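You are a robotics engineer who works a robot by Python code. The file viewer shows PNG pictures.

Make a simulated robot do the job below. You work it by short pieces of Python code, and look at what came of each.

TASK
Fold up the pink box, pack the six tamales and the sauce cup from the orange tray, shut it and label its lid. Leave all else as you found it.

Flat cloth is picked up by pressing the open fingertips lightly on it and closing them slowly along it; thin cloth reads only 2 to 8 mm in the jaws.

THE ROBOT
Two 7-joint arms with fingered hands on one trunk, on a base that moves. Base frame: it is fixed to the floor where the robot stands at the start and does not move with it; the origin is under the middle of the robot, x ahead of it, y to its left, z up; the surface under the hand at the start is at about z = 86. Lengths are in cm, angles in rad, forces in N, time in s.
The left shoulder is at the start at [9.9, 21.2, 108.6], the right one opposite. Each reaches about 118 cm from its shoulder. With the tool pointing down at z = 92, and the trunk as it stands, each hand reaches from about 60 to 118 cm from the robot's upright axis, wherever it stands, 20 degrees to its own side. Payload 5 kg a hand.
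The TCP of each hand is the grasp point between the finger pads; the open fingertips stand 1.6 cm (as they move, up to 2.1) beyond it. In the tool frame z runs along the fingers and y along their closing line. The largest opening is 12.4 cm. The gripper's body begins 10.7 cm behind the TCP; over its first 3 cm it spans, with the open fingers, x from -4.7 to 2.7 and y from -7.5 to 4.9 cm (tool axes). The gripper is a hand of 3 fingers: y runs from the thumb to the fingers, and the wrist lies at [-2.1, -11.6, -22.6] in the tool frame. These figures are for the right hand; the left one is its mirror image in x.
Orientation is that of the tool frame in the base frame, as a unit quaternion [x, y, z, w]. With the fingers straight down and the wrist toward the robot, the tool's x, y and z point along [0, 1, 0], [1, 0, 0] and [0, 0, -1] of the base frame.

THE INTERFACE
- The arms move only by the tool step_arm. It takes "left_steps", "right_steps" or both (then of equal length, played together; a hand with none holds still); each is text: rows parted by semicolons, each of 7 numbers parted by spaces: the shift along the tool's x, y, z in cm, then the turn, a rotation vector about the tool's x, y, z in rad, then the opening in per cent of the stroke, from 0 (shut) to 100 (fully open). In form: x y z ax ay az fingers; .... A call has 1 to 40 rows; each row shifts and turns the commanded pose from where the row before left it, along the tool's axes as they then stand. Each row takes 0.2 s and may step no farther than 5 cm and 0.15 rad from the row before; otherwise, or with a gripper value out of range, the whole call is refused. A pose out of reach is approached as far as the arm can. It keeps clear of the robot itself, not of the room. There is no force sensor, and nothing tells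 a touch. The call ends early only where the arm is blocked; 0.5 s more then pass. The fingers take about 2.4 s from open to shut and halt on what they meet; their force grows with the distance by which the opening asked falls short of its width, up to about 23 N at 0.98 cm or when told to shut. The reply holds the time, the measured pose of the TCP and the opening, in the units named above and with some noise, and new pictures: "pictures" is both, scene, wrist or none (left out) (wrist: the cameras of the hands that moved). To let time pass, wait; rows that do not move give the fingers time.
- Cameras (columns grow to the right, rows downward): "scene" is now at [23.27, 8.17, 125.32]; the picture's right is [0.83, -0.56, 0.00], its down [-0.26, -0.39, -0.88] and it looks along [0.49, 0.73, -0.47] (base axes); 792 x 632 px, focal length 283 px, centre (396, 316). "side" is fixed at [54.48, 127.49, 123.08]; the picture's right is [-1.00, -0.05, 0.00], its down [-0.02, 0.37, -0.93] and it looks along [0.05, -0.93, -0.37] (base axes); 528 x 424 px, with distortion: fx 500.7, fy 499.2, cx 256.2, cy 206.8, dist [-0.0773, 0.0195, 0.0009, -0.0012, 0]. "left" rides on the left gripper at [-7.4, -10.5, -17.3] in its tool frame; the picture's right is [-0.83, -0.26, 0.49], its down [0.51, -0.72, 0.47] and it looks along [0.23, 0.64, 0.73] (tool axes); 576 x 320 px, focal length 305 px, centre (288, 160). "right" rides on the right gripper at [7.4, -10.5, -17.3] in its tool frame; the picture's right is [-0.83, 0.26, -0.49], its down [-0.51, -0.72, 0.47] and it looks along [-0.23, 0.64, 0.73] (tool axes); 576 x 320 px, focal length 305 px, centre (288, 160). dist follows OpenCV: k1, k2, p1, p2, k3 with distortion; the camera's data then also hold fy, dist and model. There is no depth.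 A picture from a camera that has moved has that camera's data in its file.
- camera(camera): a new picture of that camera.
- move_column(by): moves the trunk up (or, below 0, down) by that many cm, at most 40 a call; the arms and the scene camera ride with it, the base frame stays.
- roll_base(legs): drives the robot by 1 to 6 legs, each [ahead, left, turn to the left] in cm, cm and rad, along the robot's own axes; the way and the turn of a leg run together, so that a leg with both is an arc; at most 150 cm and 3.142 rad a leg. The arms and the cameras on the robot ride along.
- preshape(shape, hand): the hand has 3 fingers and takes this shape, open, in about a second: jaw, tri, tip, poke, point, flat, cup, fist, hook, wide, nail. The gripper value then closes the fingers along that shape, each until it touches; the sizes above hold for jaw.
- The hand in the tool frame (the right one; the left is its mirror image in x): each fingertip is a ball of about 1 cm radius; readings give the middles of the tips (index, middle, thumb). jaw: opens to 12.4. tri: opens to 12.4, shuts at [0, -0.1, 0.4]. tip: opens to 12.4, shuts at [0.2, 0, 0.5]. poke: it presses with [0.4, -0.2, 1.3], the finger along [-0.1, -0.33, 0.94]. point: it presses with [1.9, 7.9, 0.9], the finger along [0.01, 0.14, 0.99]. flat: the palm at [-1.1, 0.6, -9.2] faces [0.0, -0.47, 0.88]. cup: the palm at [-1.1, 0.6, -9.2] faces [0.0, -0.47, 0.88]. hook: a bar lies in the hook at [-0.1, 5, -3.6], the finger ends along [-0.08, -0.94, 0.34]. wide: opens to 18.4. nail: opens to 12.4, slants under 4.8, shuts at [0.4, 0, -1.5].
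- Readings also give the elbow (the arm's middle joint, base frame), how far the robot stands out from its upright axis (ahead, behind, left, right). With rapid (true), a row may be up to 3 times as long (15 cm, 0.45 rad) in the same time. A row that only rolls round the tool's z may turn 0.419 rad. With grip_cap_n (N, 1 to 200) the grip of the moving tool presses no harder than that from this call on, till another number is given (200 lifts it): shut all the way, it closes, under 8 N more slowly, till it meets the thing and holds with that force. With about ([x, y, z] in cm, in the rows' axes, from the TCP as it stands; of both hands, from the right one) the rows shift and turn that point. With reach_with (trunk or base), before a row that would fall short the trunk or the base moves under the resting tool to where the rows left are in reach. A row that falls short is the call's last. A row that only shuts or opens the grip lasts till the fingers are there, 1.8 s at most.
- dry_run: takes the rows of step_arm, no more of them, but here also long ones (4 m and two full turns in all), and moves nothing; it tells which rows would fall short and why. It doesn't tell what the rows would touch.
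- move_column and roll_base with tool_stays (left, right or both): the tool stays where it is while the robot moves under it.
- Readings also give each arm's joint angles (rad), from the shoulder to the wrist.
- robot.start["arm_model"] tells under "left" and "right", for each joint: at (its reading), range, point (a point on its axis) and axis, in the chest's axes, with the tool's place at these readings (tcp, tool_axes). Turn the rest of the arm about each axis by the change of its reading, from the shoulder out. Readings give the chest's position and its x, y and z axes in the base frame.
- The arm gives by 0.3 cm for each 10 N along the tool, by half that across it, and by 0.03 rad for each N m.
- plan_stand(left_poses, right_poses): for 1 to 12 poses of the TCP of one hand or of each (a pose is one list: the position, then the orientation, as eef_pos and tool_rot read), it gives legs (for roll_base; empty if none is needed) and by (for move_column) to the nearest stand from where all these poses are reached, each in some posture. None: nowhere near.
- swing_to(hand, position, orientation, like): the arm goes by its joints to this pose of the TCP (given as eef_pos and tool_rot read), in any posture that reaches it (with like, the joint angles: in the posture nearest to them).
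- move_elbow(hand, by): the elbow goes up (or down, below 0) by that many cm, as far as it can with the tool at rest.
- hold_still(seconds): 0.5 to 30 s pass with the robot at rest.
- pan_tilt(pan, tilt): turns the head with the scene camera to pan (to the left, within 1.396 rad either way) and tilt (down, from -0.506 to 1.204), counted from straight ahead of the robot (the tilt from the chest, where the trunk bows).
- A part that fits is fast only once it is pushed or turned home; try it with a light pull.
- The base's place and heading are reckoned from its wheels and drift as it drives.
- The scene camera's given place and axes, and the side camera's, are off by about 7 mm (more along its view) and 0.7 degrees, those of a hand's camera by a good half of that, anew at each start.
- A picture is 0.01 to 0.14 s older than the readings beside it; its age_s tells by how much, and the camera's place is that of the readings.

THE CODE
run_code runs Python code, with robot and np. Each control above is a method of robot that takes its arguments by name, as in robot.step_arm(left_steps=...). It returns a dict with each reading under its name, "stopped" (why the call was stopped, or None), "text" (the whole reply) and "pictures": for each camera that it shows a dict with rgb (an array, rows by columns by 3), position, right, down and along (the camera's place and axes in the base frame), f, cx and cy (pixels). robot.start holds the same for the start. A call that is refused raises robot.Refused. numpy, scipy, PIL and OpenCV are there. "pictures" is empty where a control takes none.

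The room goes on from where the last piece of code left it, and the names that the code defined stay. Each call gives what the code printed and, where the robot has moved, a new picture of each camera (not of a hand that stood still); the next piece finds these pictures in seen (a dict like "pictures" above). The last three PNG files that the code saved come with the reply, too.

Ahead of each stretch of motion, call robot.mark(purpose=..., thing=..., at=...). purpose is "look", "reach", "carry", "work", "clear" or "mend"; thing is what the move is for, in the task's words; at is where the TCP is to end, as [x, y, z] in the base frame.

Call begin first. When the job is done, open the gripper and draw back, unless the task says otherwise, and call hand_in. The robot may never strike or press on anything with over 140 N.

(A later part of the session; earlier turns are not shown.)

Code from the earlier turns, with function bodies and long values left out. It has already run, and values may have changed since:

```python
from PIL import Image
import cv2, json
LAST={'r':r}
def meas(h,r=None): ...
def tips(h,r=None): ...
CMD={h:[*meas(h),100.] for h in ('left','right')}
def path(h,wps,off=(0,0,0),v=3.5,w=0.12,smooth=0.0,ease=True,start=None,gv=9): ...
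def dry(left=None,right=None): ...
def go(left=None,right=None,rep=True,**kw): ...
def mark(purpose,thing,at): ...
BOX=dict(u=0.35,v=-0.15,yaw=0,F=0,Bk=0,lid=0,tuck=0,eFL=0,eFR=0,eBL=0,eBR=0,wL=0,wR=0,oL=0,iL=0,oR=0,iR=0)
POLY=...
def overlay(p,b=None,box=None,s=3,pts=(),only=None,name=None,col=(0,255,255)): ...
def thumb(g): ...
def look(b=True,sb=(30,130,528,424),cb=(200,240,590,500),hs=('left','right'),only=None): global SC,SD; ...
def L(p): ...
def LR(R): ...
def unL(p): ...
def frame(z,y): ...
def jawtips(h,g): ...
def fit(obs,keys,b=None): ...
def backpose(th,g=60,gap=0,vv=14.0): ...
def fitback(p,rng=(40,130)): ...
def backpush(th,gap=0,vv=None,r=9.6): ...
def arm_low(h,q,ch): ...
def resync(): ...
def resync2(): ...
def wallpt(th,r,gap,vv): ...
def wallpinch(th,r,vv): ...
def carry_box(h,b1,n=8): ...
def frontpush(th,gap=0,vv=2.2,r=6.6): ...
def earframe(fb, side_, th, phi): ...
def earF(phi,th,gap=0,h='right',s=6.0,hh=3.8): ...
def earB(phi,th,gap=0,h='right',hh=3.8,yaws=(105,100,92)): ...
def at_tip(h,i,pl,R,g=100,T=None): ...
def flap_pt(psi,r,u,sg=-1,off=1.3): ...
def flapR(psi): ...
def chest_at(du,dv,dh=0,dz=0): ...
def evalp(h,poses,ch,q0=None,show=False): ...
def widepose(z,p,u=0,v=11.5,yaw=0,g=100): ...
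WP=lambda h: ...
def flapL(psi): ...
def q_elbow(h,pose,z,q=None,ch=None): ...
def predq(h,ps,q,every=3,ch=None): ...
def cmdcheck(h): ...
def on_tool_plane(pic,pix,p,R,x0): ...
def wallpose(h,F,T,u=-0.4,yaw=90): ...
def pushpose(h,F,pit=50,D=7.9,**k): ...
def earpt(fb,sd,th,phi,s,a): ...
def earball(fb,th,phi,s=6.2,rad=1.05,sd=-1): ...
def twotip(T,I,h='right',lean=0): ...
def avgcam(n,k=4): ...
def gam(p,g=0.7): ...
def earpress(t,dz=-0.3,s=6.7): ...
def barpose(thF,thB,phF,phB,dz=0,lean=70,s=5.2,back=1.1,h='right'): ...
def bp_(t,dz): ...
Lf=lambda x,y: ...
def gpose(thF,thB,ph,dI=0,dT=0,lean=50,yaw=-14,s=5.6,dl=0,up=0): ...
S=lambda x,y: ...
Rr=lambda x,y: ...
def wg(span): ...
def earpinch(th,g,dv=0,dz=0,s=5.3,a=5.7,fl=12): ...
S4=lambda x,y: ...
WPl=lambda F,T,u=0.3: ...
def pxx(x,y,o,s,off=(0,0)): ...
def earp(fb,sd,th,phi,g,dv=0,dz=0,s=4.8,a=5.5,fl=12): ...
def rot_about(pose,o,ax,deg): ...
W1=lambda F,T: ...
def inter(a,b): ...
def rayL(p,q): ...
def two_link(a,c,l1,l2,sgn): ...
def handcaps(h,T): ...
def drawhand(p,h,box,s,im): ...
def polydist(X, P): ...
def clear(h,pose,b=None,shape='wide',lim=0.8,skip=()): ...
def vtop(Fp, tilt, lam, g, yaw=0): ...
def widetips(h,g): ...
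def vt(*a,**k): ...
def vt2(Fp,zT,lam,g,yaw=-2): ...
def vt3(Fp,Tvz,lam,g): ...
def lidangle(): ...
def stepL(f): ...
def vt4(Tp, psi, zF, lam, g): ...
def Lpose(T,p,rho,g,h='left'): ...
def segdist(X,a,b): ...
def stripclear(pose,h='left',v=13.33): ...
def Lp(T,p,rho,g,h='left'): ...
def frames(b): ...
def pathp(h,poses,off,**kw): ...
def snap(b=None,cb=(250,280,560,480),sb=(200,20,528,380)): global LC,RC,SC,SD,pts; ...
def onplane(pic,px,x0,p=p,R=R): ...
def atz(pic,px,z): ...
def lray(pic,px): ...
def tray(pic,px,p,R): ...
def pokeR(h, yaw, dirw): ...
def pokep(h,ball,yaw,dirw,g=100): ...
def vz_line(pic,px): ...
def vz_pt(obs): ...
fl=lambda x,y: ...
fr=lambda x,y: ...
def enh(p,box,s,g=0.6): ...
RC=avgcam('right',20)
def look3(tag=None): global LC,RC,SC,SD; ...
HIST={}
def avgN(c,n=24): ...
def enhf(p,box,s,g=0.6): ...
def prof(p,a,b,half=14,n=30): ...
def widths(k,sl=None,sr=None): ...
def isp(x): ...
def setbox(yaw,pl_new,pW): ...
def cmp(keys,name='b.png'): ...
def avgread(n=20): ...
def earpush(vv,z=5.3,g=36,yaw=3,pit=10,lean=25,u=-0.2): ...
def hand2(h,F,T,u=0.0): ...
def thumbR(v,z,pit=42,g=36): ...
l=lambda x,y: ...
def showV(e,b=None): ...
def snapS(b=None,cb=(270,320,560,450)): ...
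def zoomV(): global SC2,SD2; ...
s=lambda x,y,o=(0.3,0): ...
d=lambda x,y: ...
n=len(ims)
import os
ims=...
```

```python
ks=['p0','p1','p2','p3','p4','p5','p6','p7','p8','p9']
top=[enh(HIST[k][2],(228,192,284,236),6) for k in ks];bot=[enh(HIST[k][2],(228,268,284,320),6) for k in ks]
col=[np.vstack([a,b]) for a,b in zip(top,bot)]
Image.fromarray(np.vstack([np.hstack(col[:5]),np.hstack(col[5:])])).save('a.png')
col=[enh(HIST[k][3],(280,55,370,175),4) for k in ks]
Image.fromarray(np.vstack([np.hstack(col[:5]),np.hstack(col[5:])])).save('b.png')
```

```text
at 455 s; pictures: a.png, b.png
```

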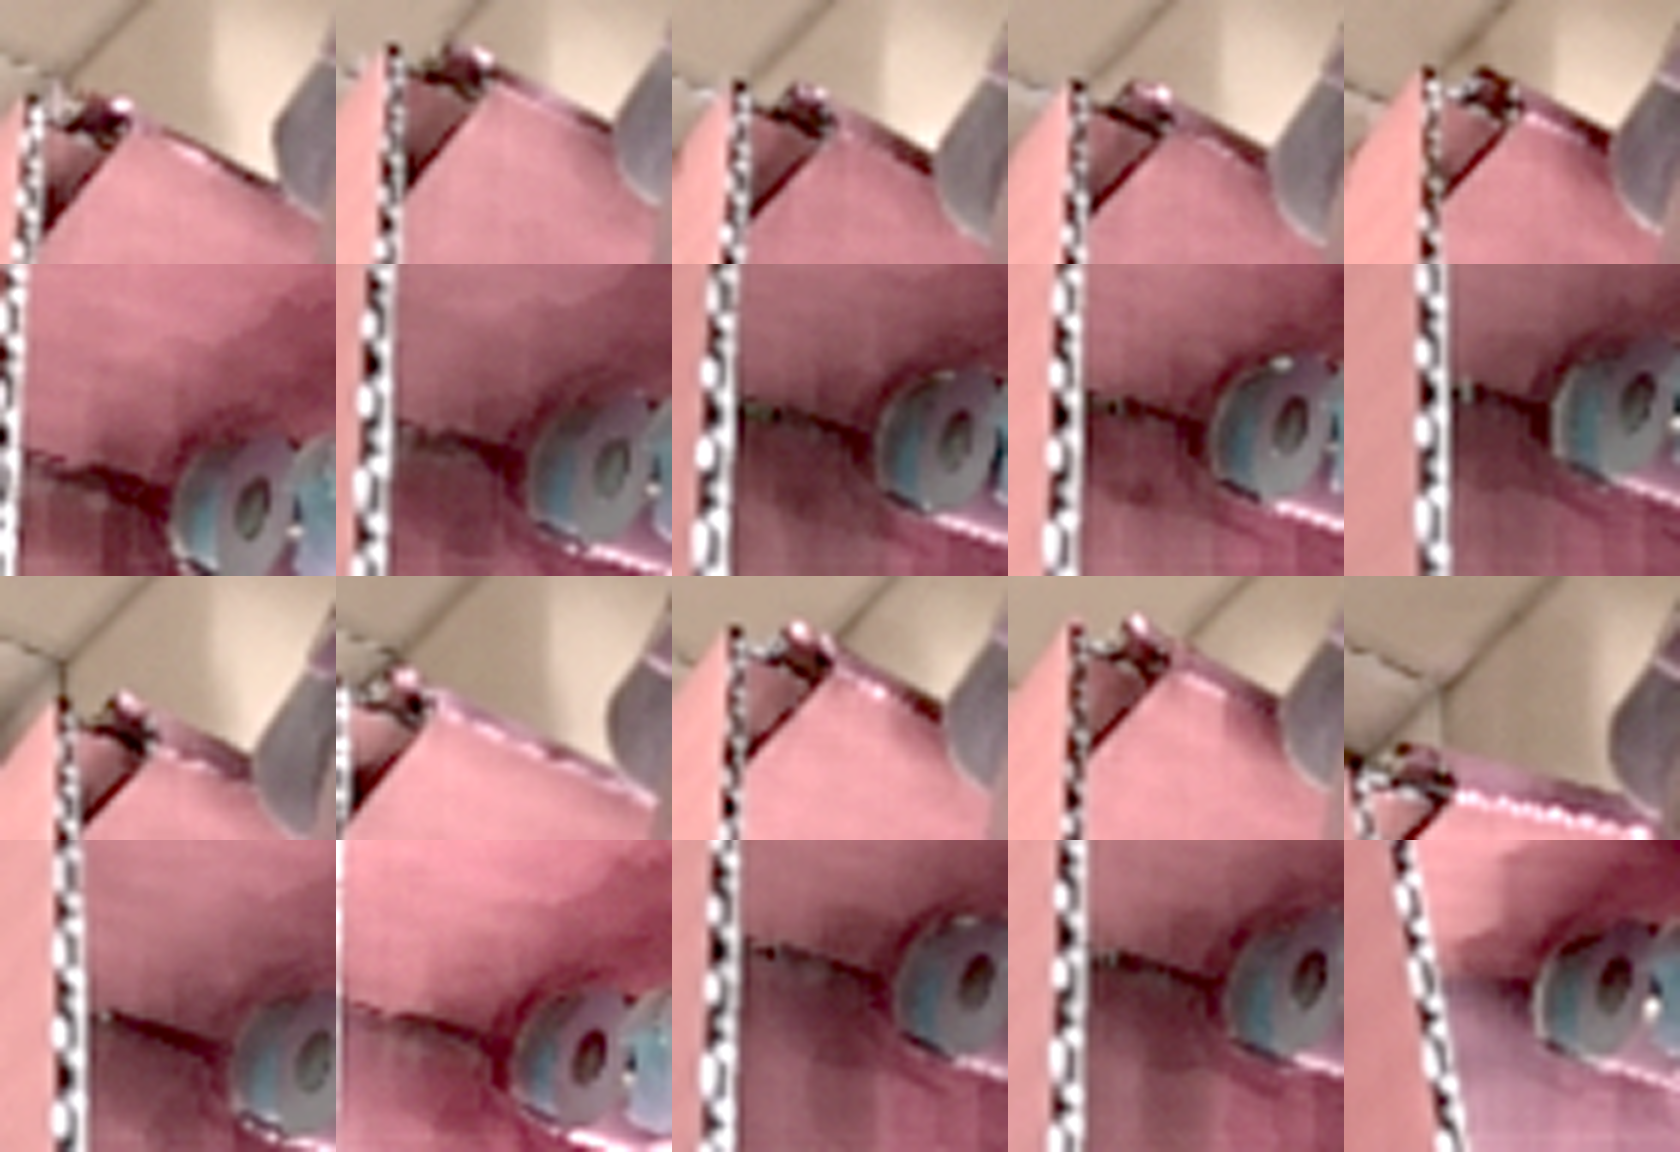

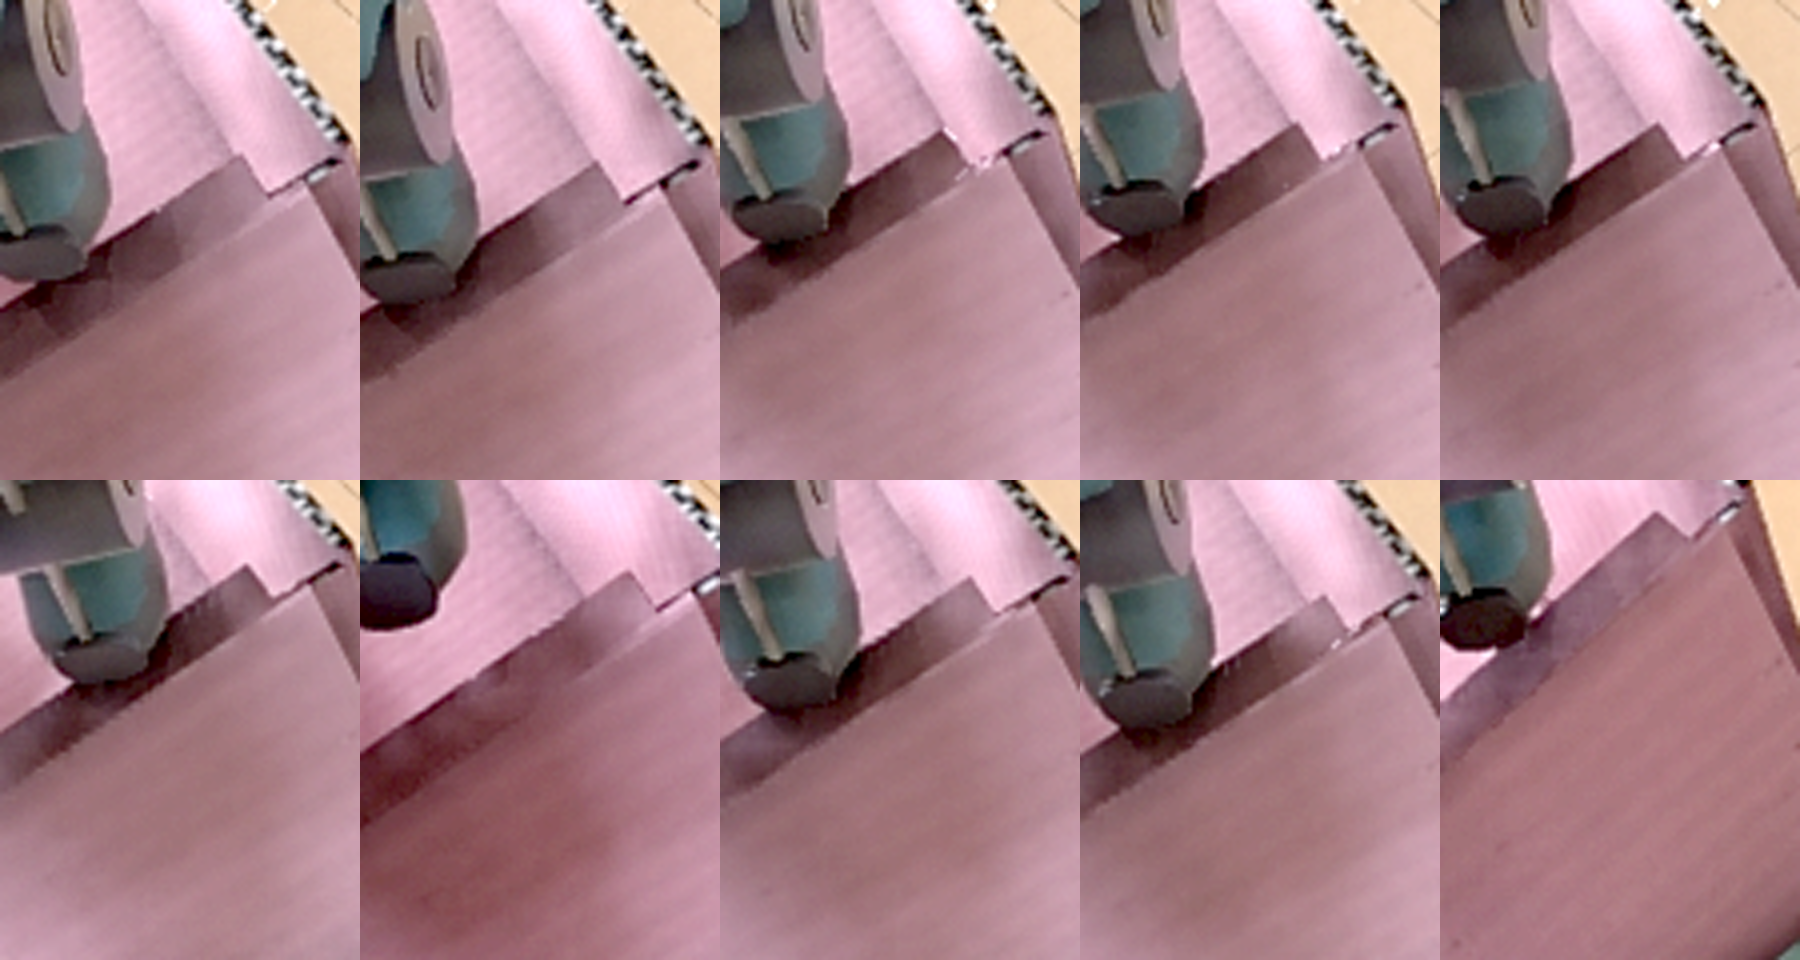

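```python
print(POLY)
print(HIST['p8'][4]['text'][:300])
b=dict(BOX,v=10.0,F=79,Bk=83)
snap(b,cb=(290,300,500,450),sb=(200,150,460,330))
overlay(RC,b,(0,60,400,320),4,name='c.png')
```

```text
{'floor': [(-8.2, -13.75), (8.2, -13.75), (8.2, 13.75), (-8.2, 13.75)], 'F': [(0, -13.45), (-8.3, -13.45), (-8.3, -1), (-7.300000000000001, 0), (-8.3, 1), (-8.3, 13.45), (0, 13.45)], 'Bk': [(0, -13.45), (8.3, -13.45), (8.3, 13.45), (0, 13.45)], 'lid': [(0, -12.55), (16, -12.55), (16, 12.55), (0, 12.55)], 'tuck': [(0, -12.2), (6.7, -12.2), (7.7, -11), (7.7, 11), (6.7, 12.2), (0, 12.2)], 'eBL': [(0.25, 0), (0.25, 7.7), (6.6, 7.7), (7.6, 5.3), (8, 0)], 'eFL': [(-0.25, 0), (-0.25, 7.7), (-6.6, 7.7), (-7.6, 5.3), (-8, 0)], 'wL': [(0.2, 0), (0.7, 2), (2.8, 4.6), (7, 7.5), (12.5, 7.5), (15.3, 0)], 'oL': [(-8.2, 0), (8.2, 0), (8.2, 8.3), (-8.2, 8.3)], 'sL': [(-7.9, 0), (7.9, 0), (7.9, 0.85), (-7.9, 0.85)], 'iL': [(-7.9, 0), (7.9, 0), (7.6, 8.15), (-7.6, 8.15)], 'eBR': [(0.25, 0), (0.25, -7.7), (6.6, -7.7), (7.6, -5.3), (8, 0)], 'eFR': [(-0.25, 0), (-0.25, -7.7), (-6.6, -7.7), (-7.6, -5.3), (-8, 0)], 'wR': [(0.2, 0), (0.7, -2), (2.8, -4.6), (7, -7.5), (12.5, -7.5), (15.3, 0)], 'oR': [(-8.2, 0), (8.2, 0), (8.2, -8.3), (-8.2, -8.3)], 'sR': [(-7.9, 0), (7.9, 0), (7.9, -0.85), (-7.9, -0.85)], 'iR': [(-7.9, 0), (7.9, 0), (7.6, -8.15), (-7.6, -8.15)]}
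time: 417.1
left_eef_pos: [35.3, 69.77, 88.36]
left_tool_rot: [0.987, 0.156, 0.005, 0.025]
left_gripper_width: 0.98
left_shape: jaw
left_fingertips: [[-0.81, 1.43, 0.47], [1.58, 1.32, 0.51], [-0.01, -1.44, 0.3]]
left_joint angles: [0.714, 0.932, -0.305, 1.866, 1.635, -1.494, -1.105]
left_elbow: [-10
R tips local [array([10.95, -9.8 ,  3.66]), array([ 11.08, -10.65,   1.83]), array([ -8.92, -13.97,   2.39])] [[0.55, 9.98, -1.92], [-1.46, 9.89, -1.7], [-0.18, -10.35, -2.06]]
L tips local [array([-1.13,  6.03, 11.61]), array([ 1.35,  6.05, 11.8 ]), array([-0.56, 15.18,  2.12])] [[-0.86, 6.39, 0.56], [1.62, 6.54, 0.45], [-0.13, -6.79, 0.29]]
at 455 s; pictures: a.png, b.png, c.png
```

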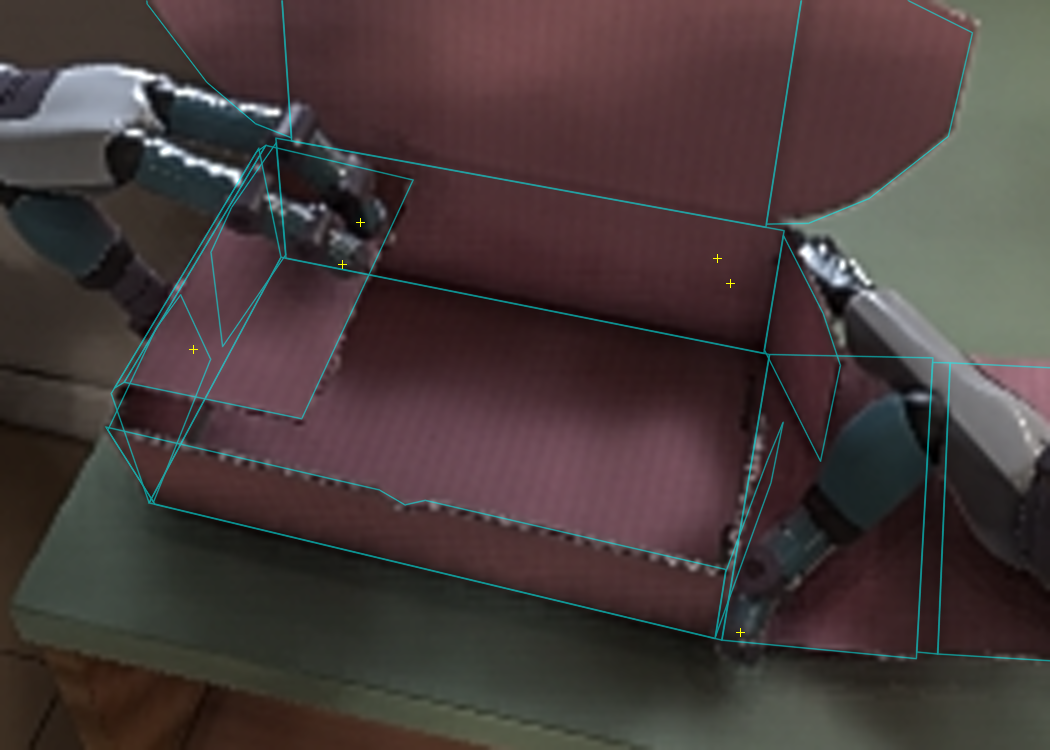

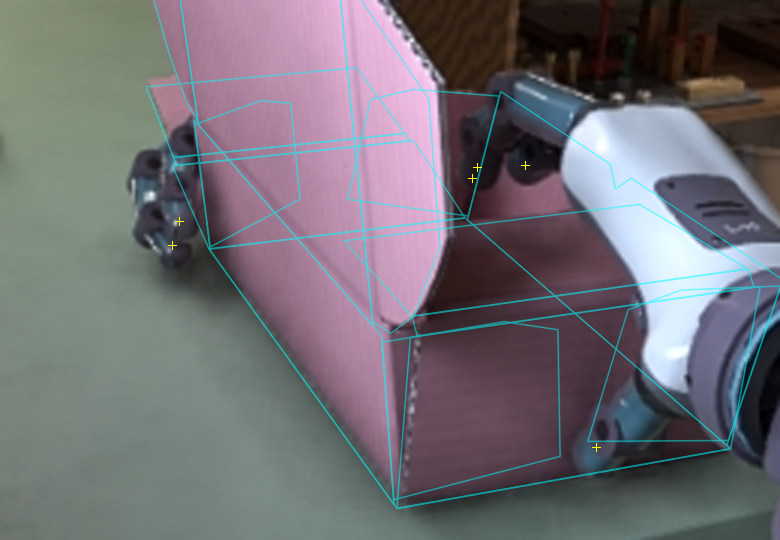

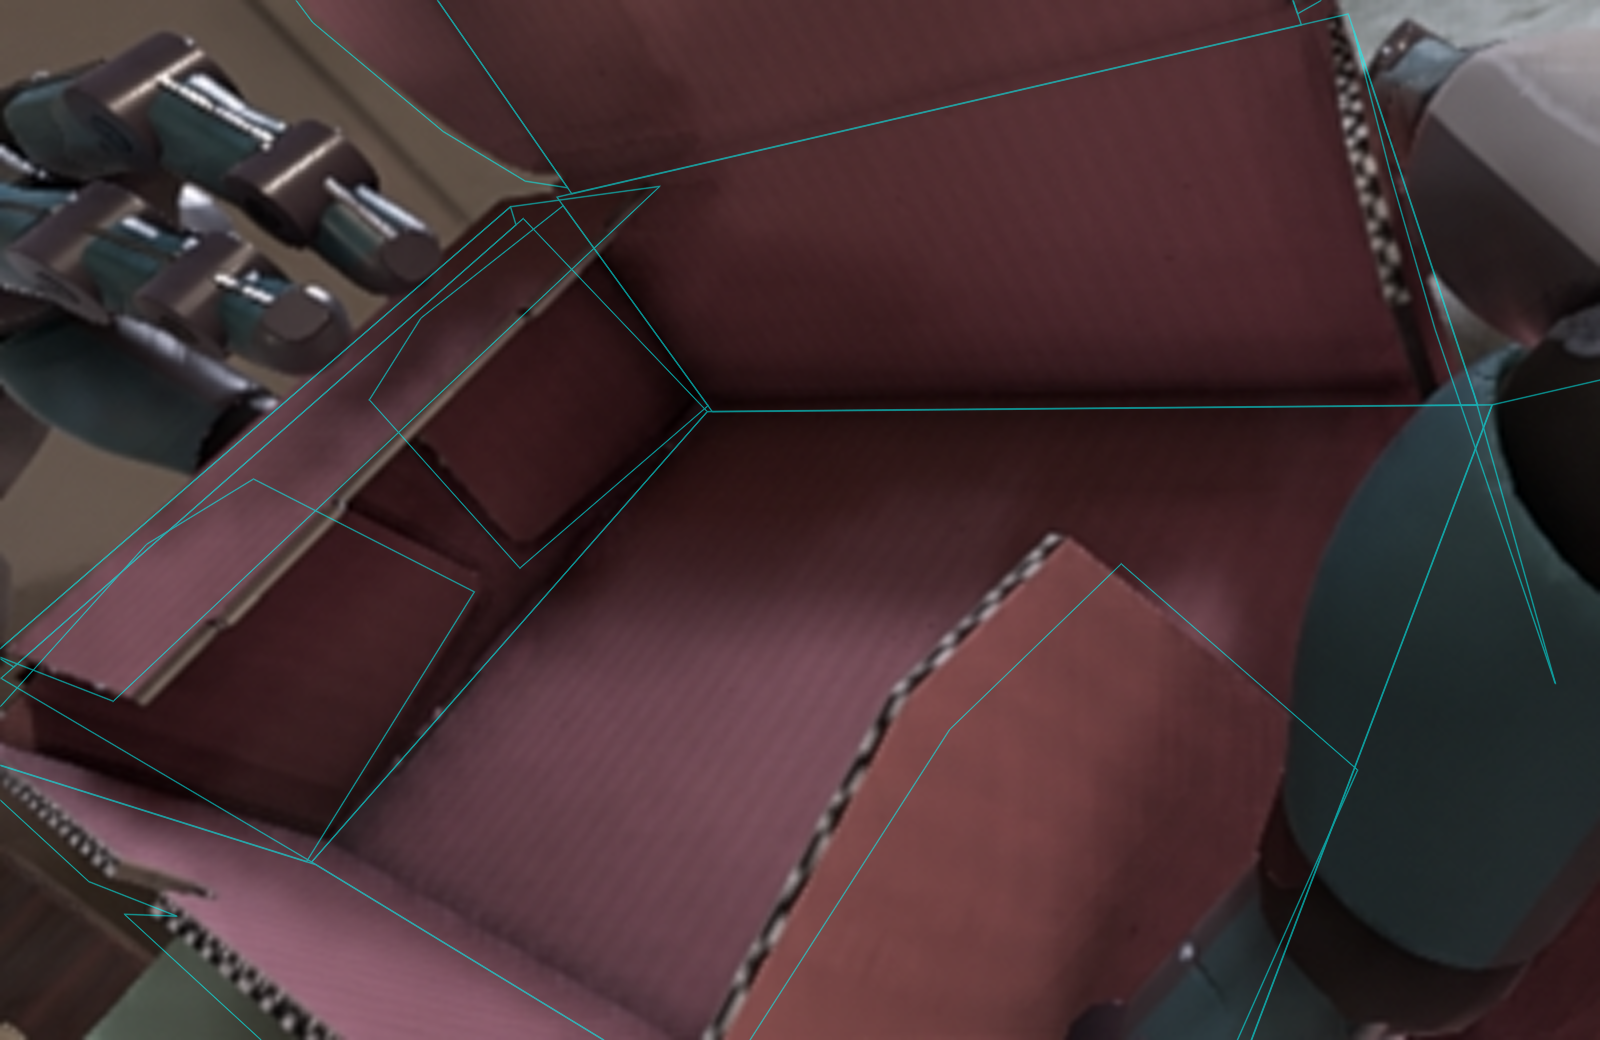

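```python
def big(p,box,s,g=0.6,gain=None):
    im=p['rgb'][box[1]:box[3],box[0]:box[2]].astype(np.float32)
    im=cv2.resize(im,None,fx=s,fy=s,interpolation=cv2.INTER_LANCZOS4)
    m=gain or np.percentile(im,90)
    return (np.clip(im/m,0,1)**g*255).astype(np.uint8)
ks=['p0','p1','p2','p3','p4','p5','p6','p7','p8','p9']
col=[big(HIST[k][2],(236,280,272,320),10,g=0.9) for k in ks]
Image.fromarray(np.vstack([np.hstack(col[:5]),np.hstack(col[5:])])).save('a.png')
Image.fromarray(np.hstack([big(HIST[k][2],(200,190,330,320),7,g=0.8) for k in ('p8','p9')])).save('b.png')
```

```text
at 455 s; pictures: a.png, b.png
```

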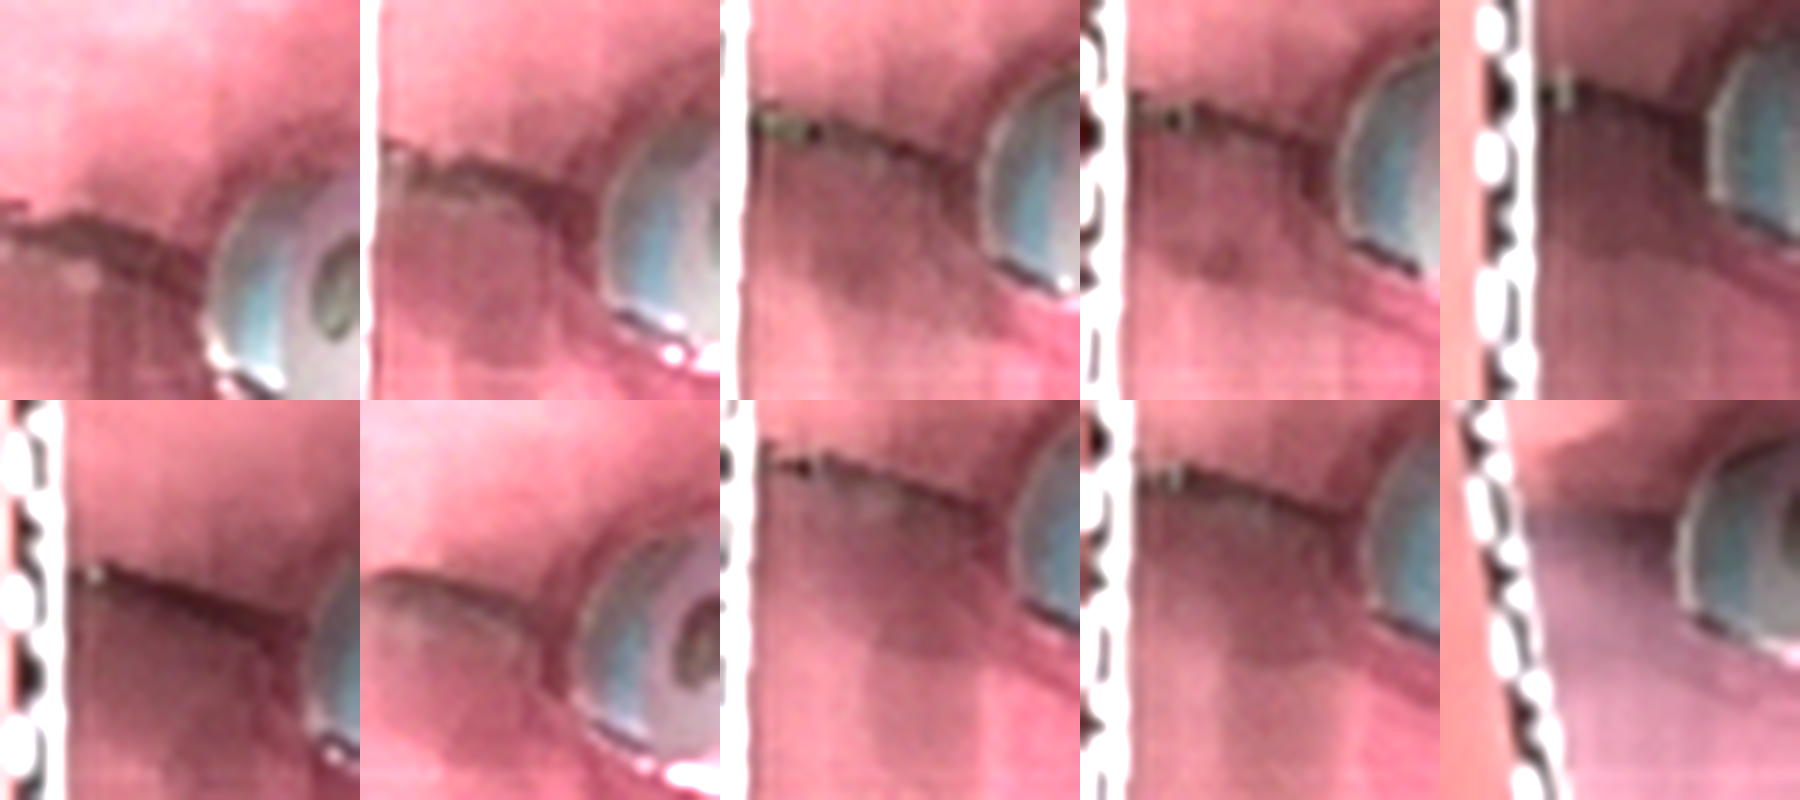

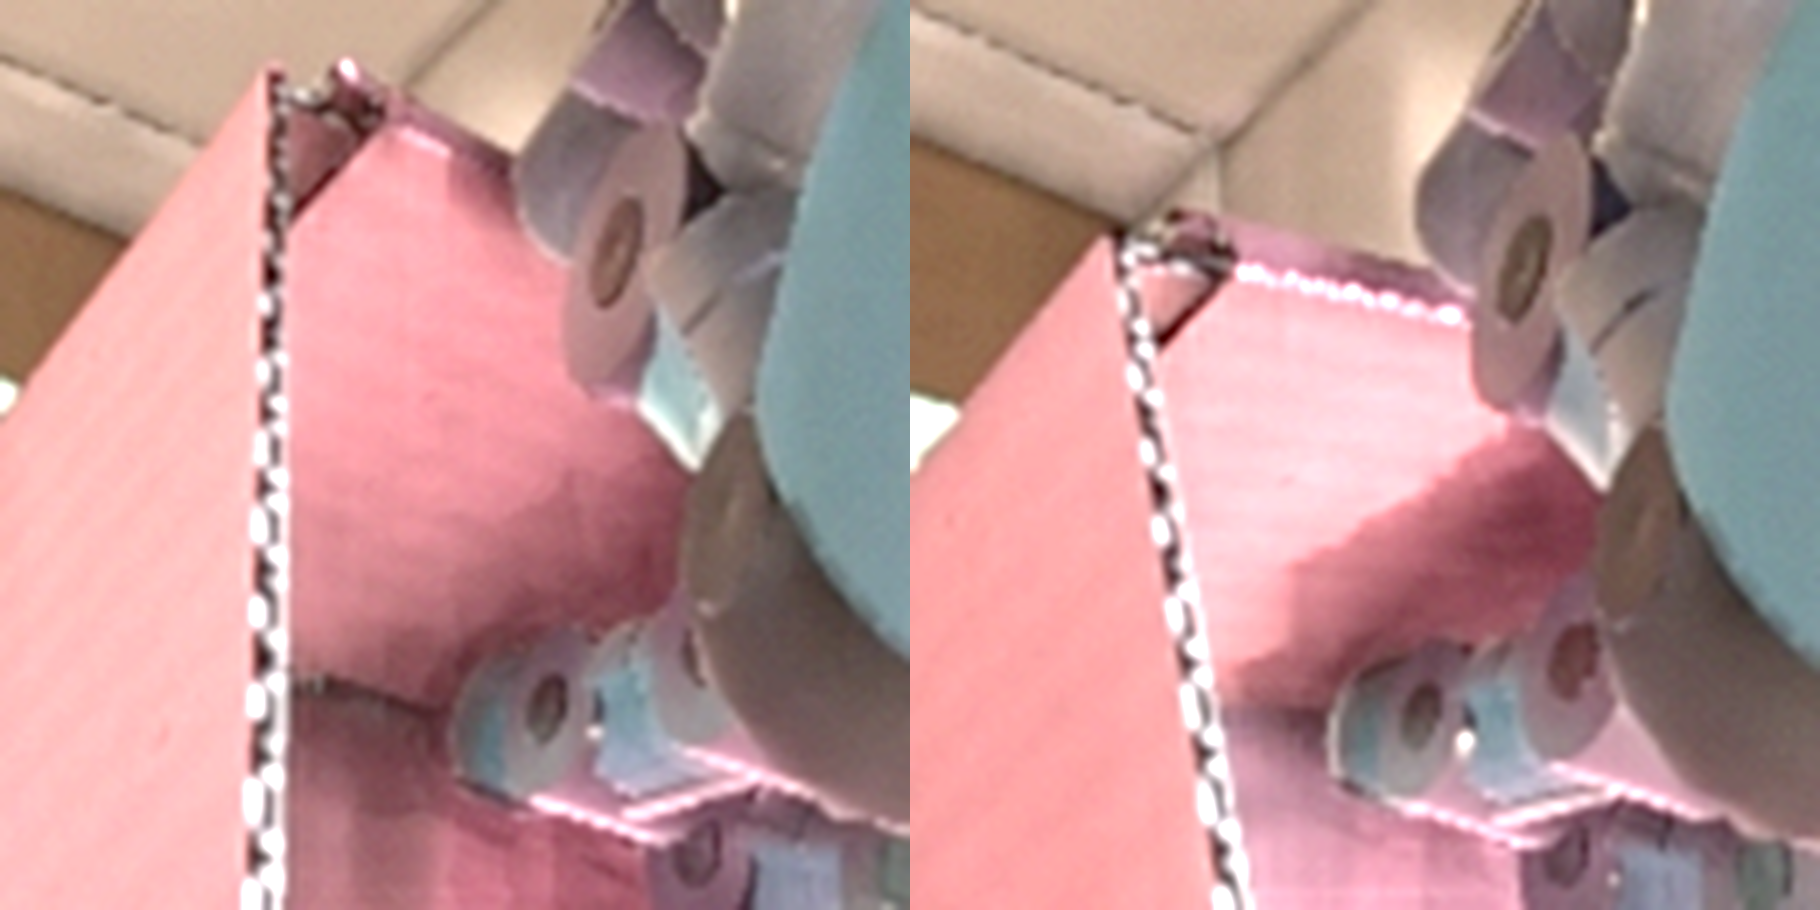

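```python
BOX.update(v=10.0,F=79,Bk=83)
b0=dict(BOX,F=72,Bk=72,eFR=68,eBR=64,oL=42,iL=108,eFL=66,eBL=66)
for lam in (55,62,68):
  for zt,zF in ((1.5,2.3),(1.9,2.3),(2.3,2.3),(1.5,2.0)):
    for dv in (-1.3,0,1.0):
        P=vt4((-9.95 if zt<1.7 else -10.1,-13.6+dv,zt),0,zF,lam,100)
        tp=[unL(P[0]+P[1]@t).round(2).tolist() for t in widetips('right',100)]
        if dv==0: print(lam,zt,zF,tp,clear('right',P,b0,lim=0.5))
p,R=meas('right');print(LR(np.eye(3)).T@R)
```

```text
55 1.5 2.3 [[10.26, -12.95, 3.43], [10.4, -14.37, 1.41], [-9.95, -13.5, 1.62]] {'f0-Bk': -0.24, 'f0-eBR': -0.17, 'f1-table': 0.41, 'th1-F': 0.13, 'th1-eFR': -0.41, 'th2-F': -0.36, 'th2-eFR': -0.43}
55 1.9 2.3 [[10.14, -12.95, 3.43], [10.24, -14.37, 1.41], [-10.1, -13.5, 2.02]] {'f0-Bk': -0.34, 'f0-eBR': -0.27, 'f1-table': 0.41, 'th1-F': 0.12, 'th1-eFR': -0.4, 'th2-F': -0.35, 'th2-eFR': -0.42}
55 2.3 2.3 [[10.17, -12.95, 3.43], [10.23, -14.37, 1.41], [-10.1, -13.5, 2.42]] {'f0-Bk': -0.31, 'f0-eBR': -0.24, 'f1-table': 0.41, 'th1-F': 0.17, 'th1-eFR': -0.45, 'th2-F': -0.43, 'th2-eFR': -0.48}
55 1.5 2.0 [[10.28, -12.95, 3.13], [10.4, -14.37, 1.11], [-9.95, -13.5, 1.62]] {'f0-Bk': -0.11, 'f0-eBR': -0.05, 'f1-table': 0.11, 'th1-F': 0.13, 'th1-eFR': -0.41, 'th2-F': -0.36, 'th2-eFR': -0.43}
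62 1.5 2.3 [[10.26, -13.04, 3.5], [10.41, -14.2, 1.34], [-9.95, -13.5, 1.62]] {'f0-eBR': -0.16, 'f0-Bk': -0.24, 'f1-table': 0.34, 'th1-F': 0.2, 'th1-eFR': -0.31, 'th2-F': -0.33, 'th2-eFR': -0.38, 'palm-oR': 0.12, 'palm-sR': 0.05, 'palm-iR': 0.05, 'wrist-iR': -0.2}
62 1.9 2.3 [[10.14, -13.04, 3.5], [10.25, -14.2, 1.34], [-10.1, -13.5, 2.02]] {'f0-eBR': -0.27, 'f0-Bk': -0.34, 'f1-table': 0.34, 'th1-F': 0.2, 'th1-eFR': -0.3, 'th2-F': -0.32, 'th2-eFR': -0.37, 'palm-oR': 0.28, 'palm-sR': 0.2, 'palm-iR': 0.22, 'wrist-iR': 0.09}
62 2.3 2.3 [[10.16, -13.04, 3.51], [10.23, -14.2, 1.33], [-10.1, -13.5, 2.42]] {'f0-eBR': -0.24, 'f0-Bk': -0.32, 'f1-table': 0.33, 'th1-F': 0.24, 'th1-eFR': -0.35, 'th2-F': -0.39, 'th2-eFR': -0.44, 'palm-oR': 0.44, 'palm-sR': 0.35, 'palm-iR': 0.36, 'wrist-iR': 0.38}
62 1.5 2.0 [[10.28, -13.04, 3.2], [10.4, -14.2, 1.04], [-9.95, -13.5, 1.62]] {'f0-Bk': -0.12, 'f0-eBR': -0.04, 'f1-table': 0.04, 'th1-F': 0.2, 'th1-eFR': -0.31, 'th2-F': -0.33, 'th2-eFR': -0.38, 'palm-oR': -0.06, 'palm-sR': -0.13, 'palm-iR': -0.11, 'wrist-iR': -0.27}
68 1.5 2.3 [[10.25, -13.12, 3.56], [10.41, -14.05, 1.28], [-9.95, -13.5, 1.62]] {'f0-Bk': -0.24, 'f0-eBR': -0.16, 'f1-oR': 0.2, 'f1-sR': 0.47, 'f1-table': 0.28, 'th0-oR': 0.31, 'th1-F': 0.25, 'th1-eFR': -0.23, 'th1-oR': 0.4, 'th2-F': -0.3, 'th2-eFR': -0.35, 'palm-oR': -0.72, 'palm-sR': -0.87, 'palm-iR': -1.37, 'wrist-iR': -1.83}
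68 1.9 2.3 [[10.14, -13.12, 3.56], [10.25, -14.05, 1.28], [-10.1, -13.5, 2.02]] {'f0-Bk': -0.35, 'f0-eBR': -0.27, 'f1-oR': 0.3, 'f1-table': 0.28, 'th1-F': 0.25, 'th1-eFR': -0.23, 'th2-F': -0.29, 'th2-eFR': -0.34, 'palm-oR': -0.57, 'palm-sR': -0.7, 'palm-iR': -1.08, 'wrist-iR': -1.49}
68 2.3 2.3 [[10.16, -13.12, 3.56], [10.23, -14.05, 1.28], [-10.1, -13.5, 2.42]] {'f0-Bk': -0.33, 'f0-eBR': -0.24, 'f1-oR': 0.34, 'f1-table': 0.28, 'th1-F': 0.29, 'th1-eFR': -0.27, 'th2-F': -0.36, 'th2-eFR': -0.41, 'palm-oR': -0.41, 'palm-sR': -0.53, 'palm-iR': -0.79, 'wrist-iR': -1.15}
68 1.5 2.0 [[10.28, -13.12, 3.26], [10.4, -14.05, 0.98], [-9.95, -13.5, 1.62]] {'f0-Bk': -0.12, 'f0-eBR': -0.04, 'f1-oR': -0.0, 'f1-sR': 0.34, 'f1-table': -0.02, 'th0-oR': 0.28, 'th1-F': 0.25, 'th1-eFR': -0.23, 'th1-oR': 0.38, 'th2-F': -0.3, 'th2-eFR': -0.35, 'palm-oR': -0.9, 'palm-sR': -1.04, 'palm-iR': -1.44, 'wrist-iR': -1.86}
[[-0.12  0.98 -0.14]
 [ 0.51  0.18  0.84]
 [ 0.85  0.04 -0.52]]
at 455 s; pictures: none, as the robot has not moved
```

```python
pl,Rl,gl=CMD['left'];ev=LR(np.eye(3))[:,1]
for dv in (3.5,4.3,5.0):
    print(dv,clear('left',[pl+dv*ev,Rl,gl],b0,shape='jaw',lim=1.0))
for o,dv in ((75,2.2),(65,2.8),(55,3.5)):
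    print(o,dv,clear('left',[pl+dv*ev,Rl,gl],dict(b0,oL=o,iL=105),shape='jaw',lim=1.0))
print([unL(pl+Rl@t).round(2) for t in jawtips('left',gl)])
pr,Rr,gr=CMD['right'];print([unL(pr+Rr@t).round(2) for t in widetips('right',100)])
```

```text
3.5 {'th0-oL': -0.78, 'th0-sL': -1.13, 'th0-iL': -0.97, 'th1-oL': -1.16, 'th1-sL': -1.07, 'th1-iL': -0.49, 'th2-eFL': 0.44, 'th2-oL': -0.34, 'th2-table': 0.93}
4.3 {'th0-oL': -0.15, 'th0-sL': -0.34, 'th0-iL': -0.2, 'th1-oL': -0.48, 'th1-sL': -0.46, 'th1-iL': 0.18, 'th2-eFL': 0.86, 'th2-oL': 0.2, 'th2-table': 0.93}
5.0 {'th0-oL': 0.49, 'th0-sL': 0.36, 'th0-iL': 0.49, 'th1-oL': 0.1, 'th1-sL': 0.12, 'th1-iL': 0.76, 'th2-oL': 0.66, 'th2-table': 0.93}
75 2.2 {'th1-eFL': 0.4, 'th2-eBL': 0.95, 'th2-eFL': 0.12, 'th2-oL': 0.44, 'th2-table': 0.93}
65 2.8 {'f0-iL': 0.92, 'f1-iL': 0.9, 'th1-eFL': 0.73, 'th2-eFL': 0.21, 'th2-oL': 0.57, 'th2-table': 0.93}
55 3.5 {'th0-oL': 0.3, 'th0-sL': 0.32, 'th0-iL': 0.98, 'th1-oL': 0.7, 'th1-sL': 0.75, 'th2-eFL': 0.44, 'th2-oL': 0.64, 'th2-table': 0.93}
[array([-1.08,  4.98, 11.57]), array([ 1.29,  5.02, 11.57]), array([-0.41, 13.67,  1.93])]
[array([10.62, -9.24,  3.86]), array([ 10.96, -10.5 ,   1.78]), array([ -9.19, -13.43,   2.42])]
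at 455 s; pictures: none, as the robot has not moved
```

```python
PL=path('left',[[pl+5.2*ev,Rl,gl]],v=0.9)
tR=vt4((-10.4,-15.2,1.6),0,2.35,55,100)
PR=[[pr,Rr,gr]]*5+pathp('right',[tR],widetips('right',100)[2],v=1.0,w=0.05)
print(len(PL),len(PR));dry(left=PL,right=PR)
mark('mend','pink box: new seat for the right hand on the front and back walls',tR[0])
go(left=PL,right=PR)
zoomV()
```

```text
8 11
left 8 every row is in reach
left fingertips at the last pose, as now bent (base frame): [[40.5, 66.4, 97.6], [42.8, 67.2, 97.7], [38.3, 75.1, 87.8]]
right 11 every row is in reach
right fingertips at the last pose, as now bent (base frame): [[58.6, 45.9, 89.2], [58.9, 45.0, 87.3], [39.5, 39.0, 87.5]]
left tcp [-1.53 24.78  7.02] err [ 0.07 -0.05 -0.07] rot err [-0.32  0.03 -0.09] w 11.07 elbow [-43.  45.   7.] q [ 0.67  0.65  0.02  1.48  2.14 -1.64 -1.36]
   tips [[-2.36, 20.14, 11.46], [0.12, 20.15, 11.64], [-1.54, 28.77, 1.78]]
right tcp [-1.6  -3.66  0.95] err [ 0.09 -0.12 -0.22] rot err [ 0.22  0.03 -0.09] w 18.34 elbow [-38. -60.  14.] q [ 0.95  0.85 -1.09  2.07  0.35 -0.49  1.71]
   tips [[8.42, -4.94, 3.27], [8.58, -6.2, 1.34], [-11.94, -5.18, 1.59]]
R [array([  9.95, -14.86,   3.27]), array([ 10.12, -16.12,   1.34]), array([-10.41, -15.28,   1.59])] [[0.8, 10.14, -1.99], [-1.51, 10.21, -1.92], [0.03, -10.28, -2.01]]
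L [array([-1.05, 10.13, 11.46]), array([ 1.43, 10.16, 11.64]), array([-0.3 , 18.77,  1.78])] [[-0.86, 6.39, 0.56], [1.62, 6.54, 0.45], [0.03, -6.57, 0.46]]
at 458 s; pictures: scene, right, left, side, a.png, b.png, c.png
```

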